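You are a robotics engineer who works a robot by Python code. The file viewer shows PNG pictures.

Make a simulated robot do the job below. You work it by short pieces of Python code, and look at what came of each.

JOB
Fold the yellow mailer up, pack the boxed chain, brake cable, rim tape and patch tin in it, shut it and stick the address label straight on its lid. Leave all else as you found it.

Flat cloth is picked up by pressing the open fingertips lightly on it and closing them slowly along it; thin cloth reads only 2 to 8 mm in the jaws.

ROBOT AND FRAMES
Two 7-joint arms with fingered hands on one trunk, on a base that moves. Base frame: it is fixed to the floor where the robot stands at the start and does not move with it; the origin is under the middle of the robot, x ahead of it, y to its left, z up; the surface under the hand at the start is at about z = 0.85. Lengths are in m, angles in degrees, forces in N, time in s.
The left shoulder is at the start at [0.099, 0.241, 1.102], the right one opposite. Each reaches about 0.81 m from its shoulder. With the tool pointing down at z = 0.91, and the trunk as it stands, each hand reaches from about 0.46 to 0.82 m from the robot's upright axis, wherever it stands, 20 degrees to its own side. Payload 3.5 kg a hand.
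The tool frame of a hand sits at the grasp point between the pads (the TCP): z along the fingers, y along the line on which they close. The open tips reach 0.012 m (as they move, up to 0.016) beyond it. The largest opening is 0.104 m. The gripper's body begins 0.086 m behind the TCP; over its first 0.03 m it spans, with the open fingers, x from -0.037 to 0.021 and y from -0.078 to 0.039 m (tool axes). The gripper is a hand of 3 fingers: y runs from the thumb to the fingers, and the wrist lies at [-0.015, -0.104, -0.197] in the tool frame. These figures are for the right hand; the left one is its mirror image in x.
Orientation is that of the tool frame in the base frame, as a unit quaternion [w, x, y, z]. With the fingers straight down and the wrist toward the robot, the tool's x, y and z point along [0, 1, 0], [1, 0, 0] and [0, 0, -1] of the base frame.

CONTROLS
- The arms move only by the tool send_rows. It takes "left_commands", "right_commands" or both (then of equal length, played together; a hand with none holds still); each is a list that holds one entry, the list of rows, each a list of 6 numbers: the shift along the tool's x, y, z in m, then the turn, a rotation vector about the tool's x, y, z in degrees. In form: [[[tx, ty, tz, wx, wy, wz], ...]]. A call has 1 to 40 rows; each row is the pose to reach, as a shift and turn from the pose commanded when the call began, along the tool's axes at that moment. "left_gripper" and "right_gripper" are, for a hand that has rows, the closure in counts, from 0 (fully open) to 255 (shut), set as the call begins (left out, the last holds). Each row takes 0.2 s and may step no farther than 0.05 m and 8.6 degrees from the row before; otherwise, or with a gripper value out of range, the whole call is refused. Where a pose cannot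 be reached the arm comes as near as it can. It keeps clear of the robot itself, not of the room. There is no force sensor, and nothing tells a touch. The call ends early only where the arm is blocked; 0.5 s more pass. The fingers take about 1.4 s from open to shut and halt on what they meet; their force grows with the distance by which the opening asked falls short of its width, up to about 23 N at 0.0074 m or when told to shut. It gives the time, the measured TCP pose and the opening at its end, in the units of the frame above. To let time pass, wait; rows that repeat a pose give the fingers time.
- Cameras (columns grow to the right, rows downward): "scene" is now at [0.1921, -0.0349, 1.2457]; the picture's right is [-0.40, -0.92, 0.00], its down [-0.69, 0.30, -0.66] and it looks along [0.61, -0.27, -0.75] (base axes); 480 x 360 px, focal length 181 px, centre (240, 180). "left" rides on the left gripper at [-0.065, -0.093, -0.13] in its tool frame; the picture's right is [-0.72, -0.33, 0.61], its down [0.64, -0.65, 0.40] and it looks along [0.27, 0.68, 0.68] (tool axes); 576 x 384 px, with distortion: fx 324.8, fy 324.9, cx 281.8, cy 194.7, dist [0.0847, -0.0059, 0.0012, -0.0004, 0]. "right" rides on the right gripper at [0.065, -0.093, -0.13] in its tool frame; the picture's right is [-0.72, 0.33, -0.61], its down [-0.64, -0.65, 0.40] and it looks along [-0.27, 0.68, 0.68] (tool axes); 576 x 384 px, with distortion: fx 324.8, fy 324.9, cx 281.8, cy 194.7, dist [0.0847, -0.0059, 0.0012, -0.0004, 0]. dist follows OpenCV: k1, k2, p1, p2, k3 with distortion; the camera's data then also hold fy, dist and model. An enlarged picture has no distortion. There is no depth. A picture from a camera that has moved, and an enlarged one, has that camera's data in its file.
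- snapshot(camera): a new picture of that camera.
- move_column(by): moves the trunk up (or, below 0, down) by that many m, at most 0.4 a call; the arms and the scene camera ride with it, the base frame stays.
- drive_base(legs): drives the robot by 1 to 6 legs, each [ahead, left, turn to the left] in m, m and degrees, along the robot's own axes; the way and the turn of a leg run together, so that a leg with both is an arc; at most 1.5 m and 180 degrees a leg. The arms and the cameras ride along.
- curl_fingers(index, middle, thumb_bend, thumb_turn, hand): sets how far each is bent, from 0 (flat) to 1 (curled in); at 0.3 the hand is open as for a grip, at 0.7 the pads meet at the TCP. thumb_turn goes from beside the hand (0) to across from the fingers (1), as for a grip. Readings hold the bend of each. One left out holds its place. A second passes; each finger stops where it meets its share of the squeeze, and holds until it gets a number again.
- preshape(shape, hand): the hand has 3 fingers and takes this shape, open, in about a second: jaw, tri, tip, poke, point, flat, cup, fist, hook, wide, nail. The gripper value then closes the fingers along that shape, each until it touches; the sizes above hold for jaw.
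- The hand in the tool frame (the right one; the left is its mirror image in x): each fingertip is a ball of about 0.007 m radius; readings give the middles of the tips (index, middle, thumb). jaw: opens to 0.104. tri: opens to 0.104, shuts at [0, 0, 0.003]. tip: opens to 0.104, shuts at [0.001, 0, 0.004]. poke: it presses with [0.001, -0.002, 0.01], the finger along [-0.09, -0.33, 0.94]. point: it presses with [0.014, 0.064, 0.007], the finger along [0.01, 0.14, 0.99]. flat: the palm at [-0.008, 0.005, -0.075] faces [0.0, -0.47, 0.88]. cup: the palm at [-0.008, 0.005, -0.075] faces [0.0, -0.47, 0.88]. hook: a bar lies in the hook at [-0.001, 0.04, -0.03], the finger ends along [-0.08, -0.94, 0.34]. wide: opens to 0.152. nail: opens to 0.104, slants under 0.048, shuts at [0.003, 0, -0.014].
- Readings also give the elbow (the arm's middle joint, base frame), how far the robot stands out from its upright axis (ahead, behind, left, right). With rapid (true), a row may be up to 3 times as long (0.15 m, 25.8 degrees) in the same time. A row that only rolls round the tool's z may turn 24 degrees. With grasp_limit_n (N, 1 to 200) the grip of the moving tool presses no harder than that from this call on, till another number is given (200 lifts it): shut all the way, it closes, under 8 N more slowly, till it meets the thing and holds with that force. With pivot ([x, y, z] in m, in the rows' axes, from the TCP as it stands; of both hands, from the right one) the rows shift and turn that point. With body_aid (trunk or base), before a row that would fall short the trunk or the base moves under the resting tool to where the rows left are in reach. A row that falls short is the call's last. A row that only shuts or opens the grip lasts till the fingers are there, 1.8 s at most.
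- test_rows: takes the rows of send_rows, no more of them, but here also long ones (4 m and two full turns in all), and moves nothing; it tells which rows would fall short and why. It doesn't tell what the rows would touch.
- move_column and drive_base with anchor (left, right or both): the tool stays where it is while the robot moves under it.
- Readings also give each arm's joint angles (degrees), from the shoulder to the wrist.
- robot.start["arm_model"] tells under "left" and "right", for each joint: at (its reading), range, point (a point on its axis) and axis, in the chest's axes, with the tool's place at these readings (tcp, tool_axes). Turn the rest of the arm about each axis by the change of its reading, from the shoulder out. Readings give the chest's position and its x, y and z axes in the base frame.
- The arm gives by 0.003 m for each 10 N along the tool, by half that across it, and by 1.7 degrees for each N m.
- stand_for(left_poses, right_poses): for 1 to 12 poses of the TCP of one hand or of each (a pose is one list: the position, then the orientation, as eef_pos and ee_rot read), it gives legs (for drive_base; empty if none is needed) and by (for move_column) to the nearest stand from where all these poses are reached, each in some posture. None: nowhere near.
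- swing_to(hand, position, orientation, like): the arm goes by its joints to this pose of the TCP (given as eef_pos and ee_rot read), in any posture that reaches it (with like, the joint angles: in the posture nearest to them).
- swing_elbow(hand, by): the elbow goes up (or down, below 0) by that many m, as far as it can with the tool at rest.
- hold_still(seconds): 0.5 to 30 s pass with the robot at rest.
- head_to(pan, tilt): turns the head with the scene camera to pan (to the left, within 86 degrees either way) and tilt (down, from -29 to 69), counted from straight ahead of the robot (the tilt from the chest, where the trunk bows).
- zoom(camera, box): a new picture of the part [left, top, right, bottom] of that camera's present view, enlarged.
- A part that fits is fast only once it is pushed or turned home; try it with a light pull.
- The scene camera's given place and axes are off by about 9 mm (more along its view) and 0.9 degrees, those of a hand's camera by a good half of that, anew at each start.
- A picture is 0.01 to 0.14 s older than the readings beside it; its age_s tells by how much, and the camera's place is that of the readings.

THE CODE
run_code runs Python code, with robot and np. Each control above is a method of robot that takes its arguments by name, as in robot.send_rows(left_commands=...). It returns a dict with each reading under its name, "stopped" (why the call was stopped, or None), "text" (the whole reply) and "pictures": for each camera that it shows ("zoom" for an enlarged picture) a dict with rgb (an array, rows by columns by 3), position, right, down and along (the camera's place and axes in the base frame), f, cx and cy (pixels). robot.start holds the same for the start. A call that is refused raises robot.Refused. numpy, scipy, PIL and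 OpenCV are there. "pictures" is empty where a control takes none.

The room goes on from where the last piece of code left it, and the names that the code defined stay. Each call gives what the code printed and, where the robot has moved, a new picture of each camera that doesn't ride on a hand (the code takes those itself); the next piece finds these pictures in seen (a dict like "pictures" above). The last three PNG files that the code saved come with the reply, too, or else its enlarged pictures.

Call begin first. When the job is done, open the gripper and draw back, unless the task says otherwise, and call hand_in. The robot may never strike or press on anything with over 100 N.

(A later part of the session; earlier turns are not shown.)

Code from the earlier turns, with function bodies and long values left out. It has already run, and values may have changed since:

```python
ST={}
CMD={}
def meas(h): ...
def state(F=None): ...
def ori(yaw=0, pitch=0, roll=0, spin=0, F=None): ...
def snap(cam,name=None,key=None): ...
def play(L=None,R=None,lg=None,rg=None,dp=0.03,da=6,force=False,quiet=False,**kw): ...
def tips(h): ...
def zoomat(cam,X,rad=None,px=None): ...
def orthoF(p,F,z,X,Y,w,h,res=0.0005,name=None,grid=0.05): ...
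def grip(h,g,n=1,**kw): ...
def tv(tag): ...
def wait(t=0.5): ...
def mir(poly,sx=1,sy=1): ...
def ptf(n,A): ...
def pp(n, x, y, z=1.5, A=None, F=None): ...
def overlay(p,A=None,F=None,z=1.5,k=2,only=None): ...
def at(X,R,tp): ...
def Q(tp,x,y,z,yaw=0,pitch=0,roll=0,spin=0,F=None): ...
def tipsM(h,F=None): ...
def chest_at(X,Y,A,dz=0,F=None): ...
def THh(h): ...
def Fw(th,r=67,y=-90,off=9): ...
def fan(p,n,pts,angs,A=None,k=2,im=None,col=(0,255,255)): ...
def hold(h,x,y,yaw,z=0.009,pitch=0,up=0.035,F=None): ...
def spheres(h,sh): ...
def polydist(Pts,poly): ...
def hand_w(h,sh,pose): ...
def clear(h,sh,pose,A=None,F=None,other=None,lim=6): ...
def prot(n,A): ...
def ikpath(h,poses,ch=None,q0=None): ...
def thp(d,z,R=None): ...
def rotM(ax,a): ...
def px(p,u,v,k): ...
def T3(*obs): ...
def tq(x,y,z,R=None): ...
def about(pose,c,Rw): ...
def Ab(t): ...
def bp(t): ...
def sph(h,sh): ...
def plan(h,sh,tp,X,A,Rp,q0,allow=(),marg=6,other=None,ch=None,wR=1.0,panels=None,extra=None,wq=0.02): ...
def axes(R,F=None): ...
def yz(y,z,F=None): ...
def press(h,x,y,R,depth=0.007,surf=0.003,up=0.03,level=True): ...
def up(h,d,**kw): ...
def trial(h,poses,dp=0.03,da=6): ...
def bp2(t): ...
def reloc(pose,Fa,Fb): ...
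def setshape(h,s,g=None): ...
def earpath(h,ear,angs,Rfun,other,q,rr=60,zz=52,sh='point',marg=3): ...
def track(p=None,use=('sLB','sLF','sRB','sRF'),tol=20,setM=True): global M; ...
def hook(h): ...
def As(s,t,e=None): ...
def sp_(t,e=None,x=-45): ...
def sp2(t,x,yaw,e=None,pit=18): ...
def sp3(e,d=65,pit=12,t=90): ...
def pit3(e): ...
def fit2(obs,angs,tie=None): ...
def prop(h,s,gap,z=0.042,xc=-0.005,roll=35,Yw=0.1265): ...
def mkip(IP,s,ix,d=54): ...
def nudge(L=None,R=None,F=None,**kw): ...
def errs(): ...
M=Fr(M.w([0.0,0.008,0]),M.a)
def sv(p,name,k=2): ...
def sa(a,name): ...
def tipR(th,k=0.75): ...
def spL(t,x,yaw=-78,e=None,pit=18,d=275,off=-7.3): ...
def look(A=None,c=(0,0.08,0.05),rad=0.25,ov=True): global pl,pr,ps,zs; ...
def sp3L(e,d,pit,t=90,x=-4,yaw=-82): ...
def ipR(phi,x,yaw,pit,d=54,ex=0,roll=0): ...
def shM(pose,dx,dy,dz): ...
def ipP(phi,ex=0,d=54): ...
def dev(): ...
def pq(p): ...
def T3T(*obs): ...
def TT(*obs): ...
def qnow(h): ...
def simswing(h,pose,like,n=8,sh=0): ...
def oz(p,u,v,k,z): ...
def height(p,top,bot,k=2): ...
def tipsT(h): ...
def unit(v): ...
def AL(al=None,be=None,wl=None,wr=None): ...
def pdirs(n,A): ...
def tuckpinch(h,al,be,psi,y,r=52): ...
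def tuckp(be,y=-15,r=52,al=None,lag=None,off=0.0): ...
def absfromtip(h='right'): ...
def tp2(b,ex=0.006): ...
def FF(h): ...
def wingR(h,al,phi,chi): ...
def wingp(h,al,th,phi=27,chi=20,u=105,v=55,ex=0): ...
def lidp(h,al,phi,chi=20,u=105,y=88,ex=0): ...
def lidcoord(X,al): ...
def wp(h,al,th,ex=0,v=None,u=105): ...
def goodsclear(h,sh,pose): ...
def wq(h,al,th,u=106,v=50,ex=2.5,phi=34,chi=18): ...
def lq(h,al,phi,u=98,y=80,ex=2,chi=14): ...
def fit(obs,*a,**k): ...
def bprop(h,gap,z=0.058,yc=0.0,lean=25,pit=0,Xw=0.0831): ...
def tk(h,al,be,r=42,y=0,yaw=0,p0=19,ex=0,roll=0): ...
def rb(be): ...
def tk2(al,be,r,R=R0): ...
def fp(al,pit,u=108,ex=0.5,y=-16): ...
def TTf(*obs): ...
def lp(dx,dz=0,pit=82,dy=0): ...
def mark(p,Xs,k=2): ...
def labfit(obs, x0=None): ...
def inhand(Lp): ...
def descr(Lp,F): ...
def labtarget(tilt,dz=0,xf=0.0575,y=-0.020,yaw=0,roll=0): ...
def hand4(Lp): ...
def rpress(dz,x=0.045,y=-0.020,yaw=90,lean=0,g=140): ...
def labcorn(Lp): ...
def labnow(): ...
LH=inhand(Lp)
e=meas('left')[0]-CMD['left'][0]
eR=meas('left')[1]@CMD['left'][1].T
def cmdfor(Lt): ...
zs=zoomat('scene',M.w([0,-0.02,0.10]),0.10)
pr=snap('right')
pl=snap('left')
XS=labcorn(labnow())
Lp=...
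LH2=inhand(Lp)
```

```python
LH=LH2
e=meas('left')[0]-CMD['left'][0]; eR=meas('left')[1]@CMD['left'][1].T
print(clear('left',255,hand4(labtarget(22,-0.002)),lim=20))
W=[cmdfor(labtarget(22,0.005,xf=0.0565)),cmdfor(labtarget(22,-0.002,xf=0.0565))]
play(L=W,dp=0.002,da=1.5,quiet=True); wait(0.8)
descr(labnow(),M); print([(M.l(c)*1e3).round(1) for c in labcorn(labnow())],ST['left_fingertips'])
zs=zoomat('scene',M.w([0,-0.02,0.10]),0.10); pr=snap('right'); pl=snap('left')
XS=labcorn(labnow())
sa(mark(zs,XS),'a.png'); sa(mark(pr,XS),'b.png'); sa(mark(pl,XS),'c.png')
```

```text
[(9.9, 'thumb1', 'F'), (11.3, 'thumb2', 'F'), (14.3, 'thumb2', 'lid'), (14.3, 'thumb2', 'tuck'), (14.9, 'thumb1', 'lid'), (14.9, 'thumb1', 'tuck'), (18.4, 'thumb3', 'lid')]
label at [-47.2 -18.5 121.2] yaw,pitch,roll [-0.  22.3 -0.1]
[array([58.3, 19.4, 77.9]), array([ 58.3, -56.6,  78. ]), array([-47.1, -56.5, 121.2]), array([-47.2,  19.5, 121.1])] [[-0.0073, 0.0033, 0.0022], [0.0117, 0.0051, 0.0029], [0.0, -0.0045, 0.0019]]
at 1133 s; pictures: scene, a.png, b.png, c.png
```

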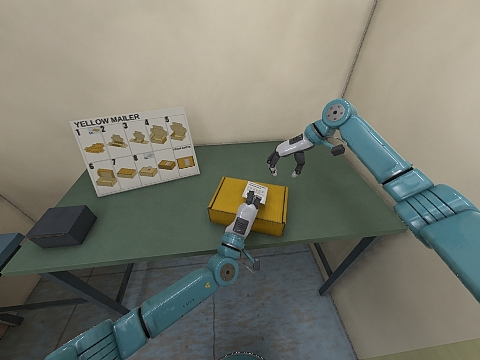

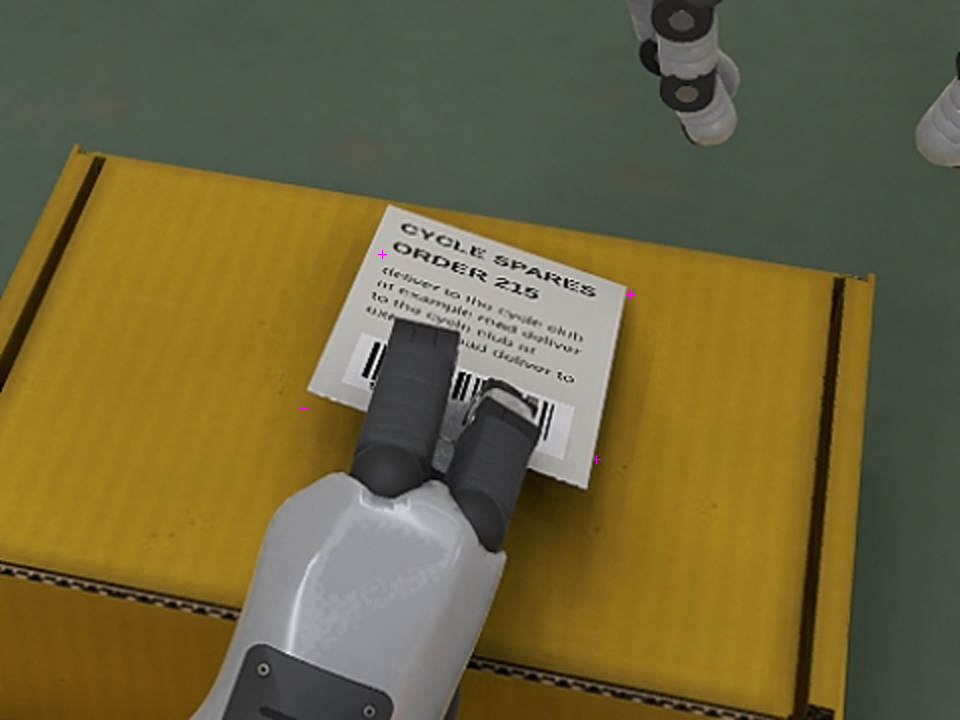

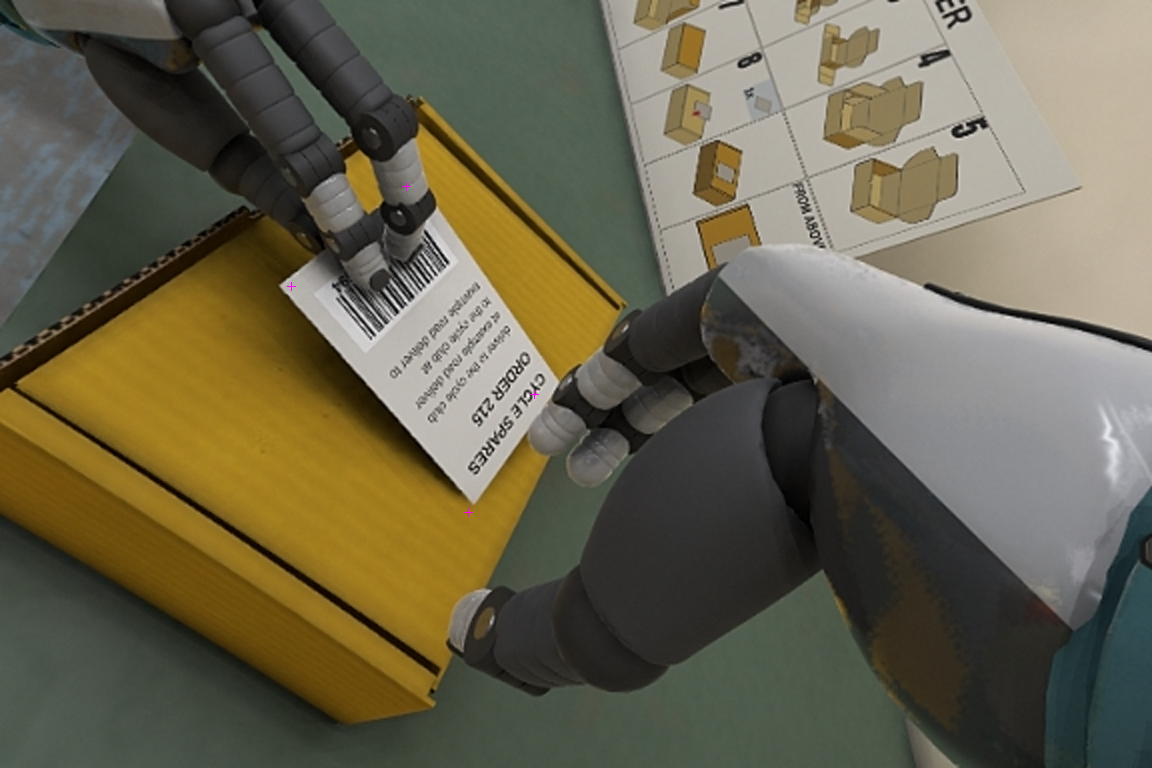

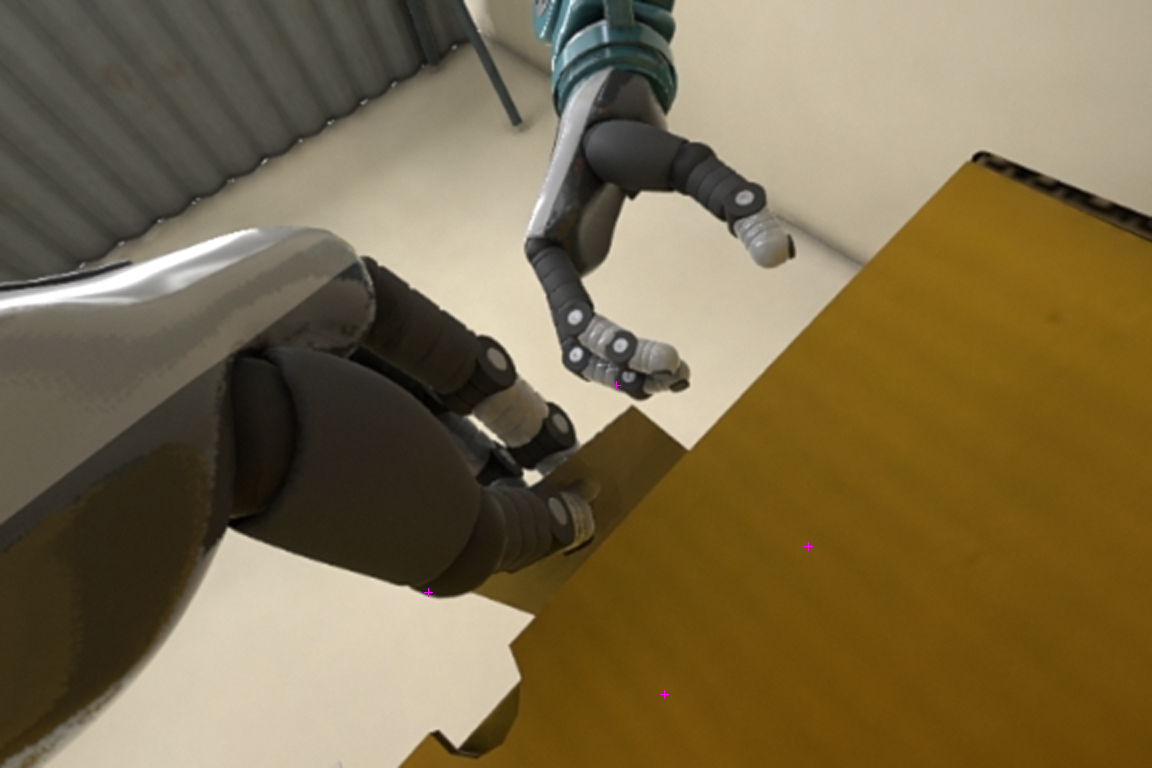

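```python
Lp=labfit([(zs,388,205,2,'FL'),(pr,560,378,2,'FL'),(zs,629,288,2,'FR'),(pr,474,504,2,'FR'),(zs,586,489,2,'NR'),(pr,279,286,2,'NR'),(pl,633,405,2,'NR'),(zs,307,389,2,'NL')],labnow())
descr(Lp,M); print([(M.l(c)*1e3).round(1) for c in labcorn(Lp)]); LH2=inhand(Lp); print((LH2[0]*1e3).round(1),LH2[1].round(2),ST['left_fingertips'])
print([((Lp[1].T@(t-Lp[0]))*1e3).round(1) for t in tips('left')])
```

```text
res mm [1.4 2.2 1.7 0.8 0.5 1.7 1.9 0.4]
label at [-49.4 -18.5 121. ] yaw,pitch,roll [ 0.7 16.6 11.9]
[array([61.6, 20.2, 96. ]), array([ 58.1, -54.2,  81. ]), array([-51.2, -55.7, 113.5]), array([-47.7,  18.7, 128.5])]
[  0.2   2.1 -14.3] [[ 0.04  1.   -0.01]
 [-0.06  0.01  1.  ]
 [ 1.   -0.04  0.06]] [[-0.0073, 0.0033, 0.0022], [0.0117, 0.0051, 0.0029], [0.0, -0.0045, 0.0019]]
[array([16.1, -8.1,  2.3]), array([17.4, 10.9,  3.9]), array([16.5, -0.9, -5.6])]
at 1133 s; pictures: none, as the robot has not moved
```

```python
grip('left',228,3); wait(1.0); print(ST['left_fingertips'],tipsM('left'))
zs=zoomat('scene',M.w([0,-0.02,0.10]),0.10); pr=snap('right'); pl=snap('left')
XS=labcorn(labtarget(18,0,xf=0.0575))
sa(mark(zs,XS),'a.png'); sa(mark(pr,XS),'b.png'); sa(mark(pl,XS),'c.png')
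```

```text
[[-0.0056, 0.0135, 0.0043], [0.0104, 0.0124, 0.0043], [-0.0007, -0.013, 0.0023]] [[-29.3 -27.2 126.4]
 [-28.3 -11.3 128.2]
 [-36.8 -17.2 102.4]]
at 1136 s; pictures: scene, a.png, b.png, c.png
```

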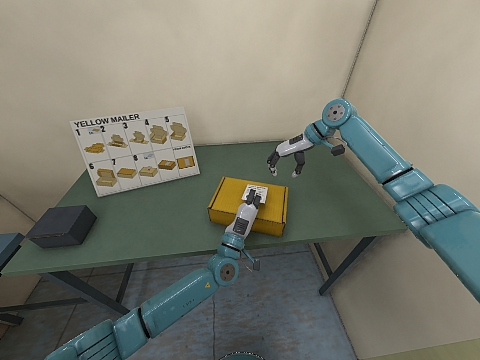

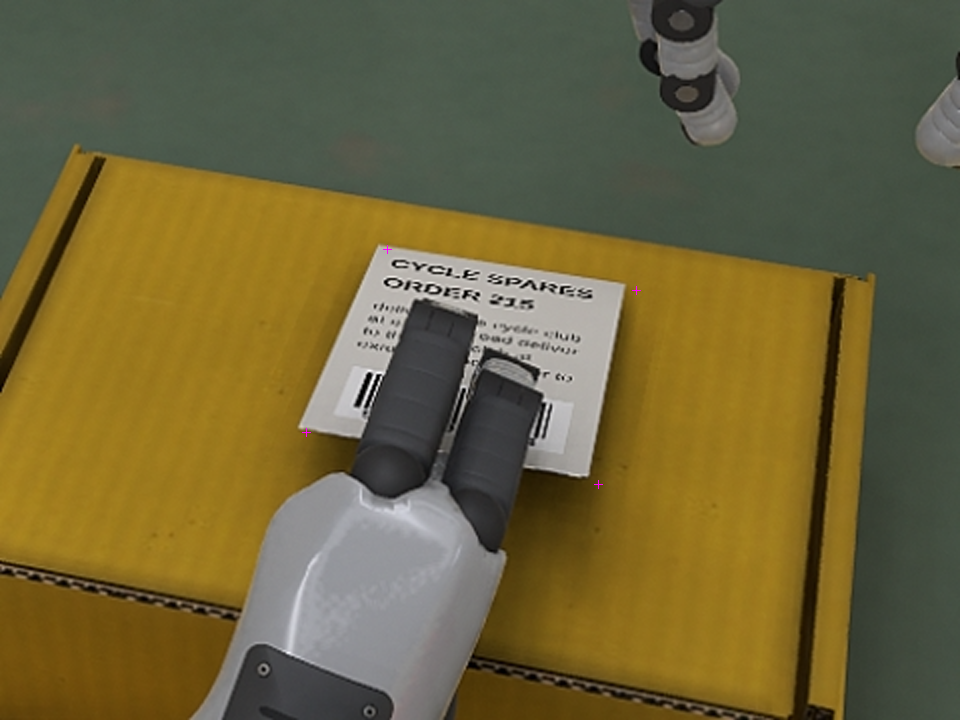

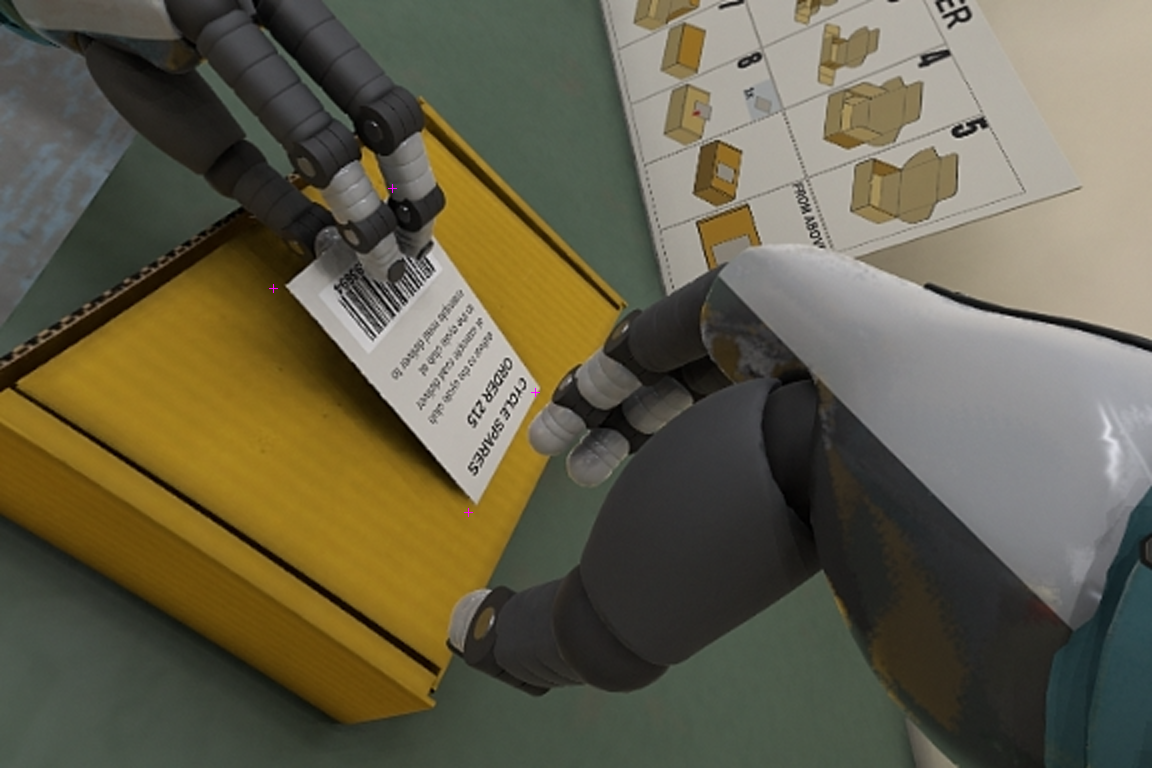

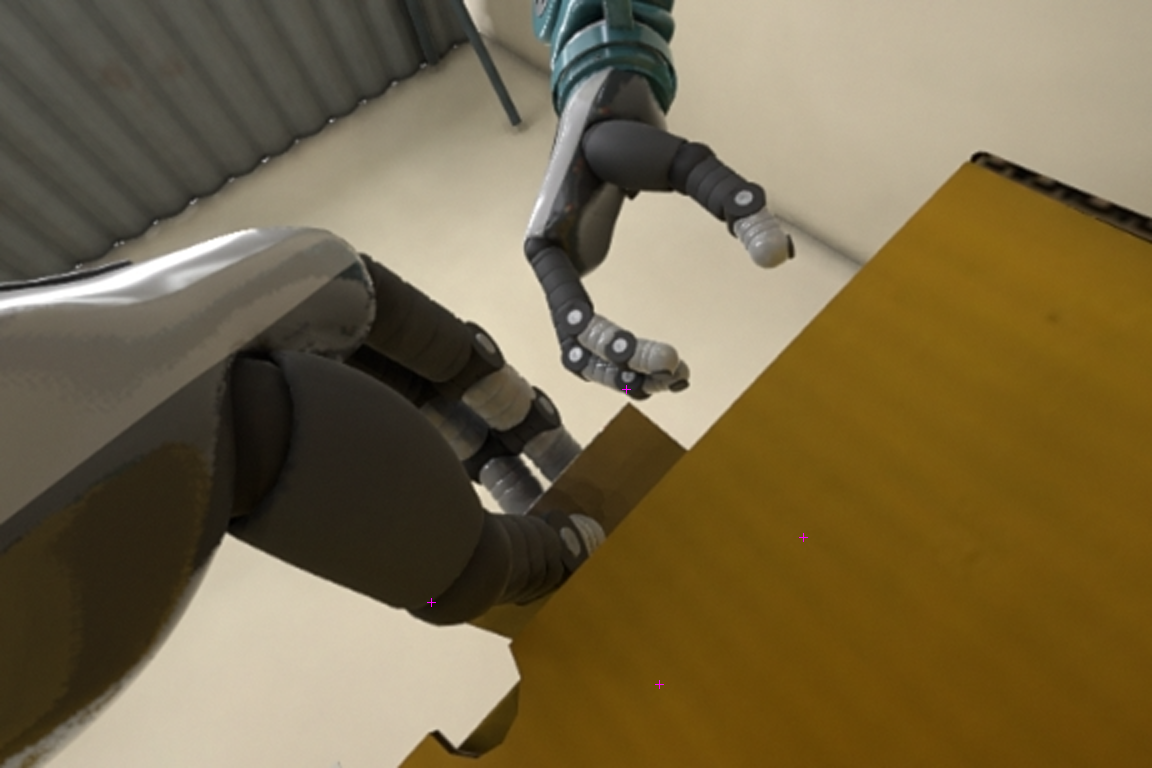

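```python
Lp=labfit([(zs,377,244,2,'FL'),(pr,540,389,2,'FL'),(zs,625,284,2,'FR'),(pr,475,505,2,'FR'),(zs,588,477,2,'NR'),(pr,286,286,2,'NR'),(pl,629,402,2,'NR'),(zs,298,429,2,'NL')],labtarget(17))
descr(Lp,M); print([(M.l(c)*1e3).round(1) for c in labcorn(Lp)])
print([((Lp[1].T@(t-Lp[0]))*1e3).round(1) for t in tips('left')])
im=orthoF(zs,M,0.0808,0.02,-0.01,0.28,0.18,res=0.00025,grid=0.02); sa(im,'a.png')
print(clear('right',140,rpress(0.004,x=0.049,y=-0.017),other=(228,meas('left'))),ST['right_fingertips'])
```

```text
res mm [0.5 0.2 0.4 1.2 0.3 1.4 1.5 0.5]
label at [-49.3 -17.2 115.5] yaw,pitch,roll [ 0.6 17.7  0.1]
[array([58.9, 21.9, 80.9]), array([ 59.6, -54.1,  80.7]), array([-48.9, -55.2, 115.4]), array([-49.6,  20.8, 115.6])]
[array([ 15.6, -10.1,  16.4]), array([16.2,  5.8, 18.5]), array([15.9, -0.1, -8.7])]
[(3.3, 'middle3', 'lid'), (4.1, 'index3', 'lid'), (5.0, 'thumb3', 'lid')] [[0.0053, 0.0298, 0.0045], [-0.0102, 0.0307, 0.0039], [0.0002, -0.0322, 0.0024]]
at 1136 s; pictures: a.png
```

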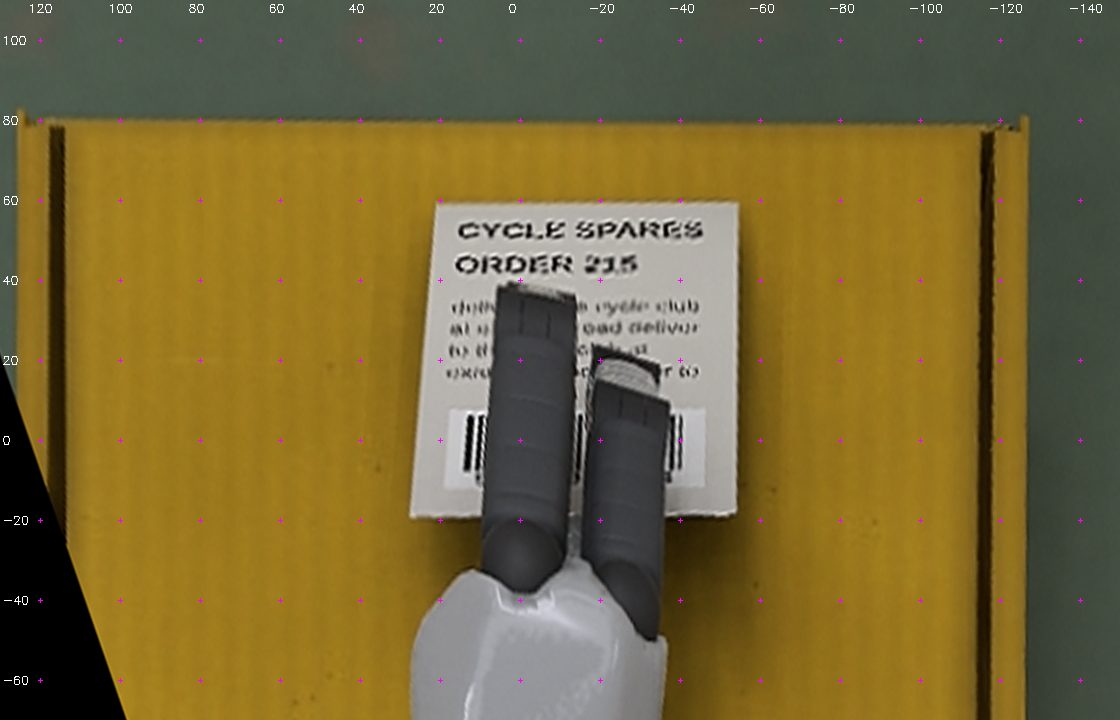

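```python
play(R=[rpress(0.06,x=0.05,y=-0.05)],rg=160); wait(0.5)
def two(x,y,z,lean=-12):
    ft=np.array(ST['right_fingertips']); R=rotM('y',lean)@ori(90,0,0,F=M)
    for _ in range(3):
        w=ft@(M.R.T@R).T; d=w[0]-w[2]; R=rotM('z',np.degrees(np.arctan(d[0]/d[1])))@R
        w=ft@(M.R.T@R).T; d=w[0]-w[2]; R=rotM('x',-np.degrees(np.arctan(d[2]/d[1])))@R
    return at(M.w([x,y,z]),R,(ft[0]+ft[2])/2)
W=[two(0.050,-0.0165,0.125),two(0.050,-0.0165,0.100)]
print([clear('right',160,p,other=(228,meas('left')),lim=10) for p in W])
play(R=W,dp=0.008); wait(0.5); print(tipsM('right'))
zs=zoomat('scene',M.w([0.01,-0.02,0.10]),0.10); pr=snap('right'); sv(zs,'a.png',2); sv(pr,'b.png',2)
```

```text
right err(T) mm [ 0.3 -3.2  1.8] deg 0.2
[[], []]
[[ 48.9   9.1 100. ]
 [ 65.8   7.  102.8]
 [ 48.9 -45.  100.1]]
at 1140 s; pictures: scene, a.png, b.png
```

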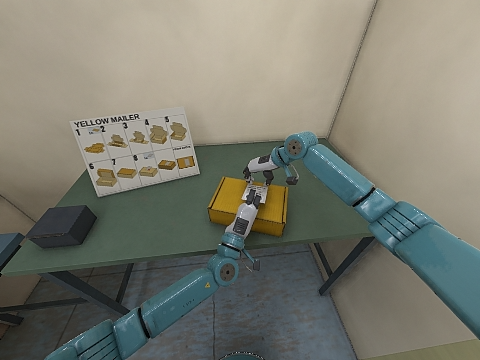

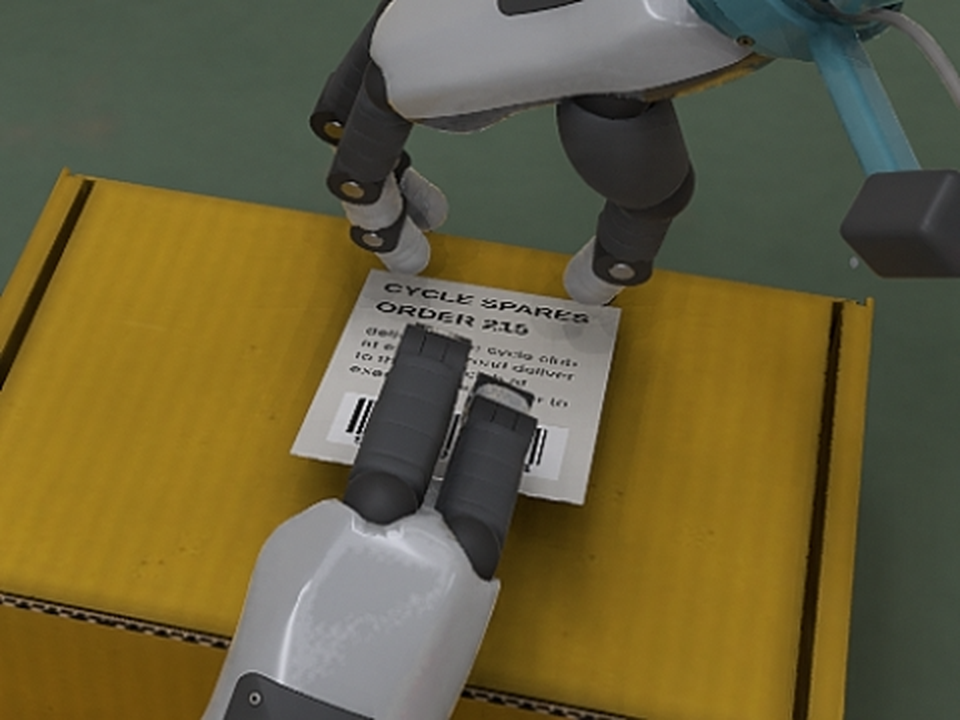

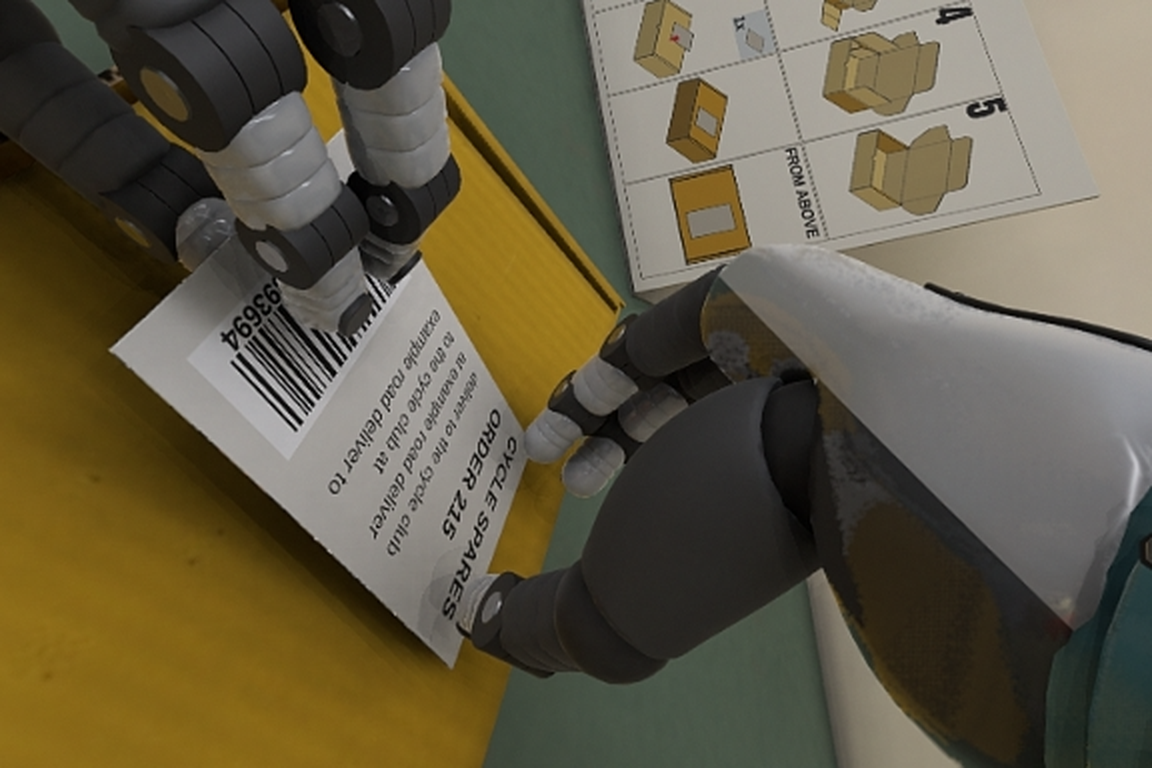

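```python
p_,R_=CMD['right']
play(R=[(p_+M.R@[0.0,0.001,-0.011],R_)],dp=0.002,quiet=True); wait(0.5); print(tipsM('right'),tipsM('left'),(M.R.T@(meas('right')[0]-CMD['right'][0])*1e3).round(1))
zs=zoomat('scene',M.w([0.01,-0.02,0.10]),0.10); pr=snap('right'); sv(zs,'a.png',2); sv(pr,'b.png',2)
```

```text
[[ 49.3  11.6  93.5]
 [ 66.5   9.6  96.5]
 [ 50.  -42.5  94.4]] [[-29.6 -27.2 126.4]
 [-28.5 -11.3 128.2]
 [-36.4 -16.5 101.6]] [-0.4  0.2  4.7]
at 1142 s; pictures: scene, a.png, b.png
```

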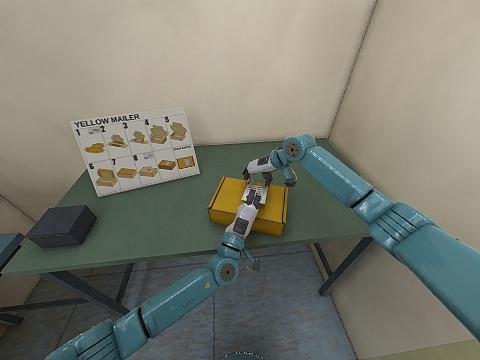

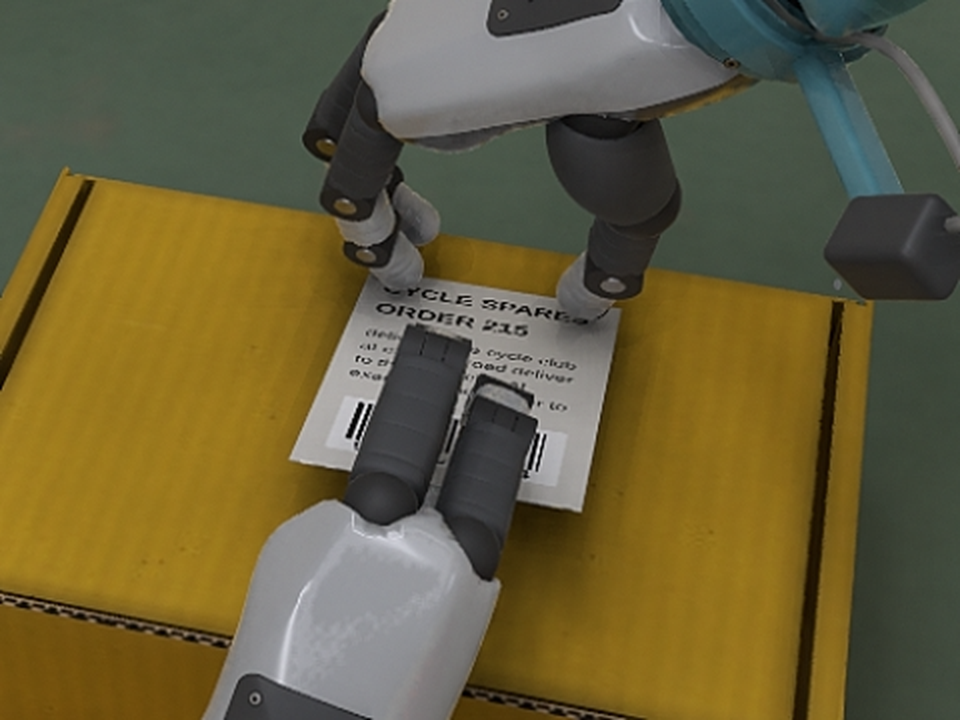

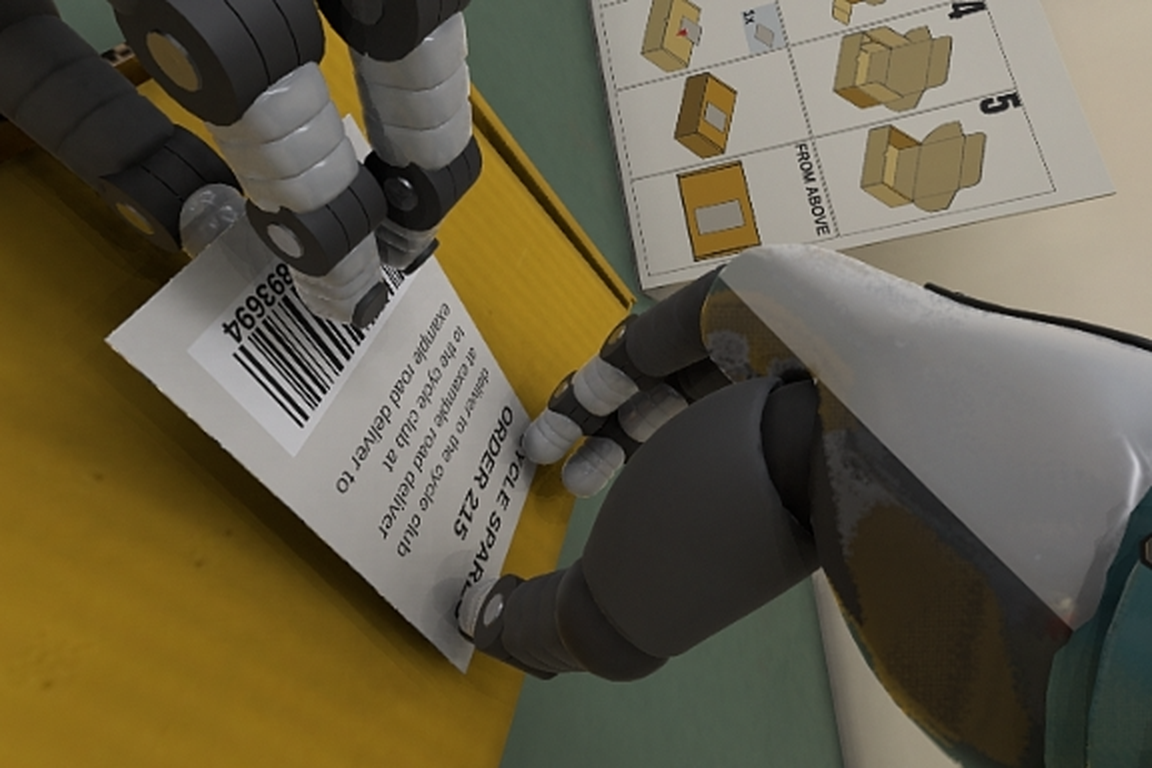

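```python
pL,pR=CMD['left'],CMD['right']
play(L=[shM(pL,-0.012,0,-0.001),shM(pL,-0.024,0,-0.003),shM(pL,-0.05,0,0.0)],R=[shM(pR,0,0,-0.001),shM(pR,0,0,-0.0025),shM(pR,0,0,-0.003)],dp=0.003,quiet=True); wait(0.5)
print(tipsM('right'),tipsM('left'),(M.R.T@(meas('right')[0]-CMD['right'][0])*1e3).round(1))
zs=zoomat('scene',M.w([0.01,-0.02,0.10]),0.10); pr=snap('right'); sv(zs,'a.png',2); sv(pr,'b.png',2)
```

```text
[[ 50.2  12.5  90.4]
 [ 67.3  10.5  93.3]
 [ 50.8 -41.6  91.4]] [[-81.1 -27.2 126.8]
 [-80.  -11.3 128.6]
 [-87.9 -16.6 102. ]] [0.4 1.1 4.6]
at 1147 s; pictures: scene, a.png, b.png
```

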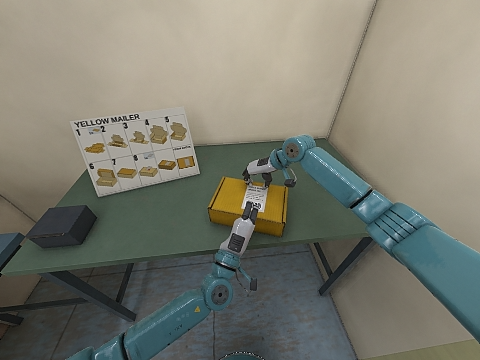

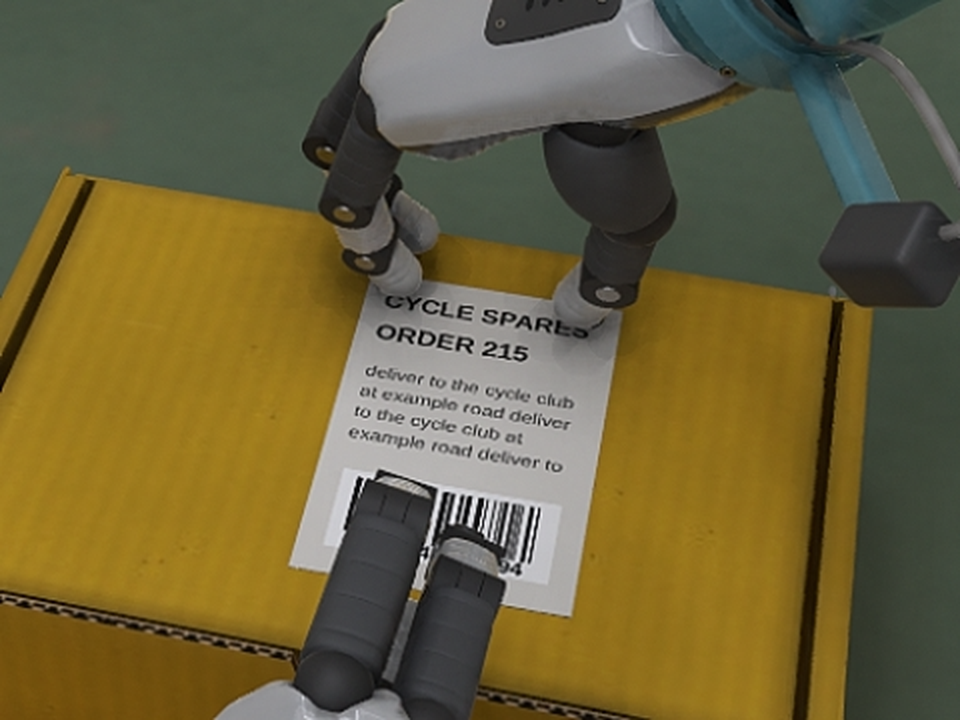

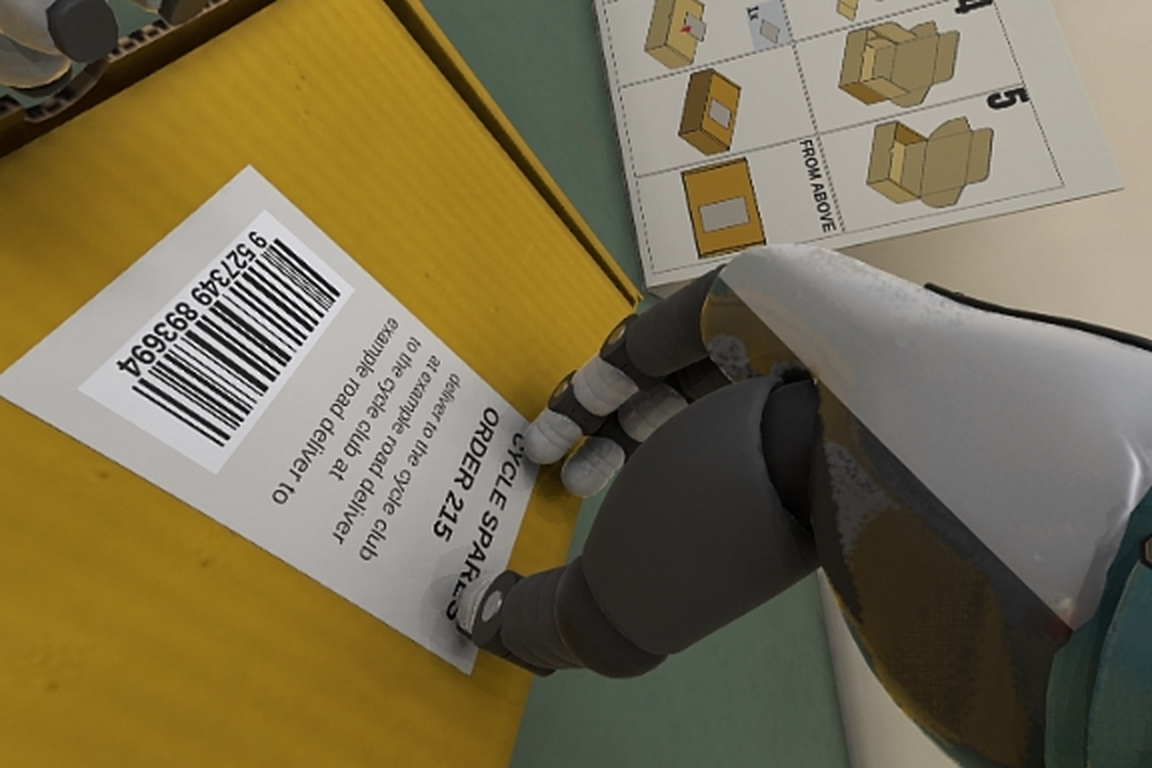

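```python
play(L=[shM(CMD['left'],-0.05,0.02,0.04),shM(CMD['left'],-0.07,0.20,0.08)],dp=0.02,quiet=True); wait(0.5)
zs=zoomat('scene',M.w([0.0,0,0.08]),0.12)
im=orthoF(zs,M,0.0800,0.0,0.0,0.28,0.19,res=0.00025,grid=0.02); sa(im,'a.png'); state()
```

```text
t 1151.0 base [-0.6671 -0.0129] -1.7 chest [-0.6292 -0.0118  0.3891]
left [-0.1821  0.1062  0.1979] y [ 0.13 -0.26  0.96] z [ 0.89 -0.39 -0.23] gap 0.0119 jaw q [15.8, 49.0, -47.2, 120.6, -99.3, -34.5, 122.5] elb [-0.54  0.44  0.18]
right [-0.0567 -0.1527  0.0947] y [0.46 0.89 0.03] z [ 0.2  -0.07 -0.98] gap 0.0385 jaw q [60.0, 23.9, -45.7, 74.8, 62.2, -65.3, -36.6] elb [-0.38 -0.36  0.24]
at 1151 s; pictures: scene, a.png
```

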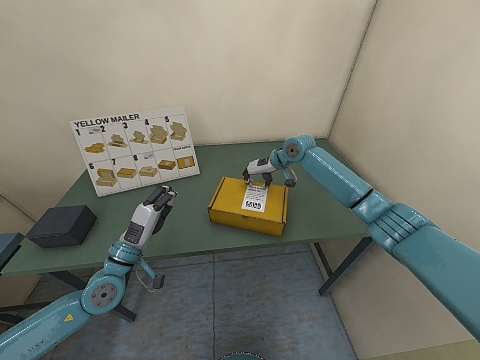

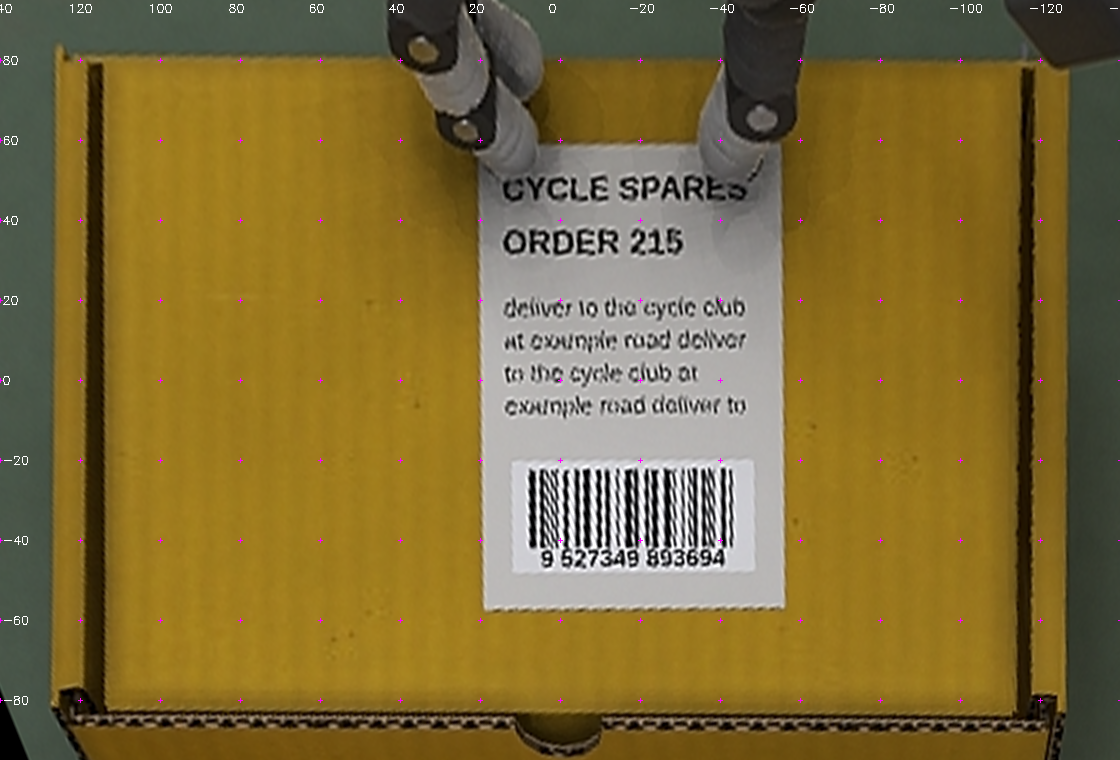

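```python
play(R=[shM(CMD['right'],0,0,-0.0015)],dp=0.002,quiet=True); wait(1.2)
print('far',tipsM('right')[[0,2]].tolist(),round((meas('right')[0]-CMD['right'][0])[2]*1e3,1))
up('right',0.02,dp=0.005,quiet=True)
for x in(0.025,0.0):
    play(R=[two(x,-0.018,0.100,lean=0)],dp=0.01,quiet=True)
    play(R=[two(x,-0.018,0.0845,lean=0)],dp=0.003,quiet=True); wait(1.2)
    print(x,tipsM('right').tolist(),round((meas('right')[0]-CMD['right'][0])[2]*1e3,1))
    if x==0: pr=snap('right'); sv(pr,'b.png',2)
    play(R=[two(x,-0.018,0.102,lean=0)],dp=0.005,quiet=True)
zs=zoomat('scene',M.w([0.0,0,0.08]),0.12); sv(zs,'a.png',2)
```

```text
far [[48.9, 11.6, 89.4], [48.9, -42.1, 90.1]] 5.1
0.025 [[24.6, 8.4, 89.4], [42.0, 6.4, 88.8], [24.8, -45.2, 89.7]] 5.1
0.0 [[-0.0, 8.8, 87.8], [17.4, 6.7, 87.1], [1.1, -45.9, 87.8]] 3.5
at 1164 s; pictures: scene, b.png, a.png
```

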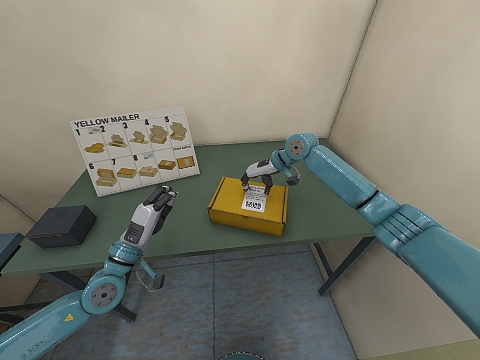

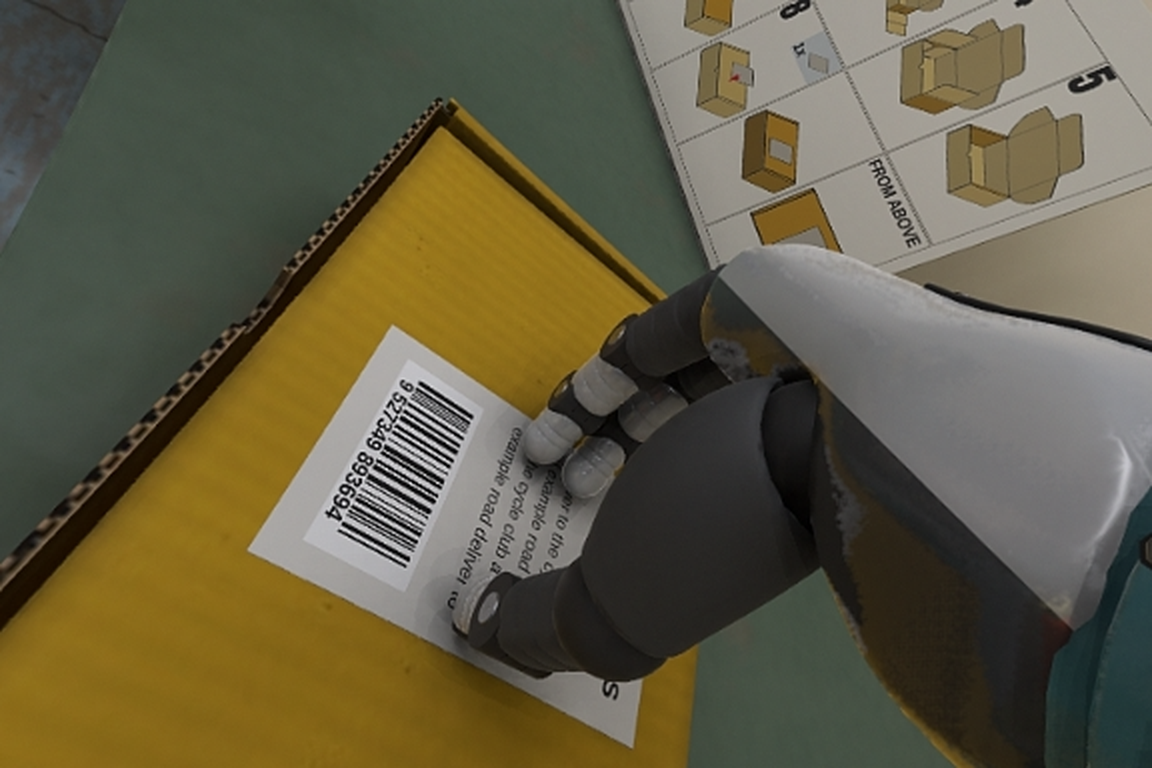

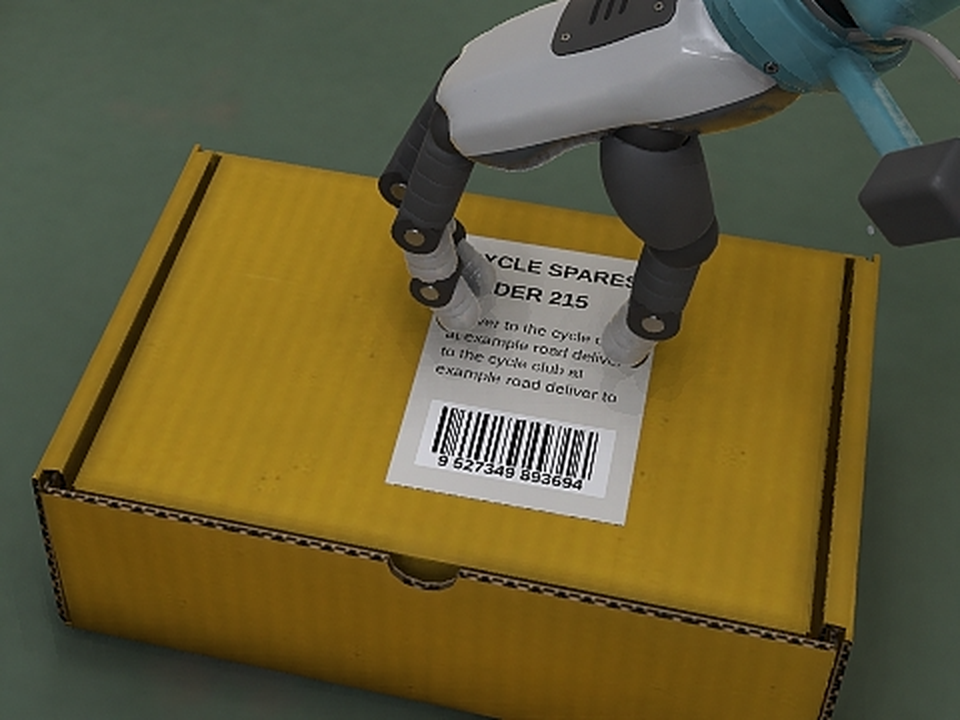

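```python
for x,z in((-0.024,0.0825),(-0.047,0.0815)):
    play(R=[two(x,-0.018,0.100,lean=0)],dp=0.01,quiet=True)
    play(R=[two(x,-0.018,z,lean=0)],dp=0.003,quiet=True); wait(1.2)
    print(x,tipsM('right').tolist(),round((meas('right')[0]-CMD['right'][0])[2]*1e3,1))
    z_=zoomat('scene',M.w([0.0,0,0.08]),0.12)
    play(R=[two(x,-0.018,0.102,lean=0)],dp=0.005,quiet=True)
sv(z_,'a.png',2)
play(R=[two(0.0,-0.09,0.16,lean=0)],dp=0.02,quiet=True); wait(0.5)
zs=zoomat('scene',M.w([0.0,0,0.08]),0.12); sv(zs,'b.png',2)
im=orthoF(zs,M,0.0800,0.0,0.0,0.28,0.19,res=0.00025,grid=0.02); sa(im,'c.png')
```

```text
-0.024 [[-24.1, 8.8, 87.1], [-6.8, 6.4, 87.3], [-25.2, -46.4, 88.1]] 4.6
-0.047 [[-47.7, 8.7, 85.8], [-31.7, 7.4, 85.2], [-48.7, -45.6, 85.9]] 4.5
at 1177 s; pictures: scene, a.png, b.png, c.png
```

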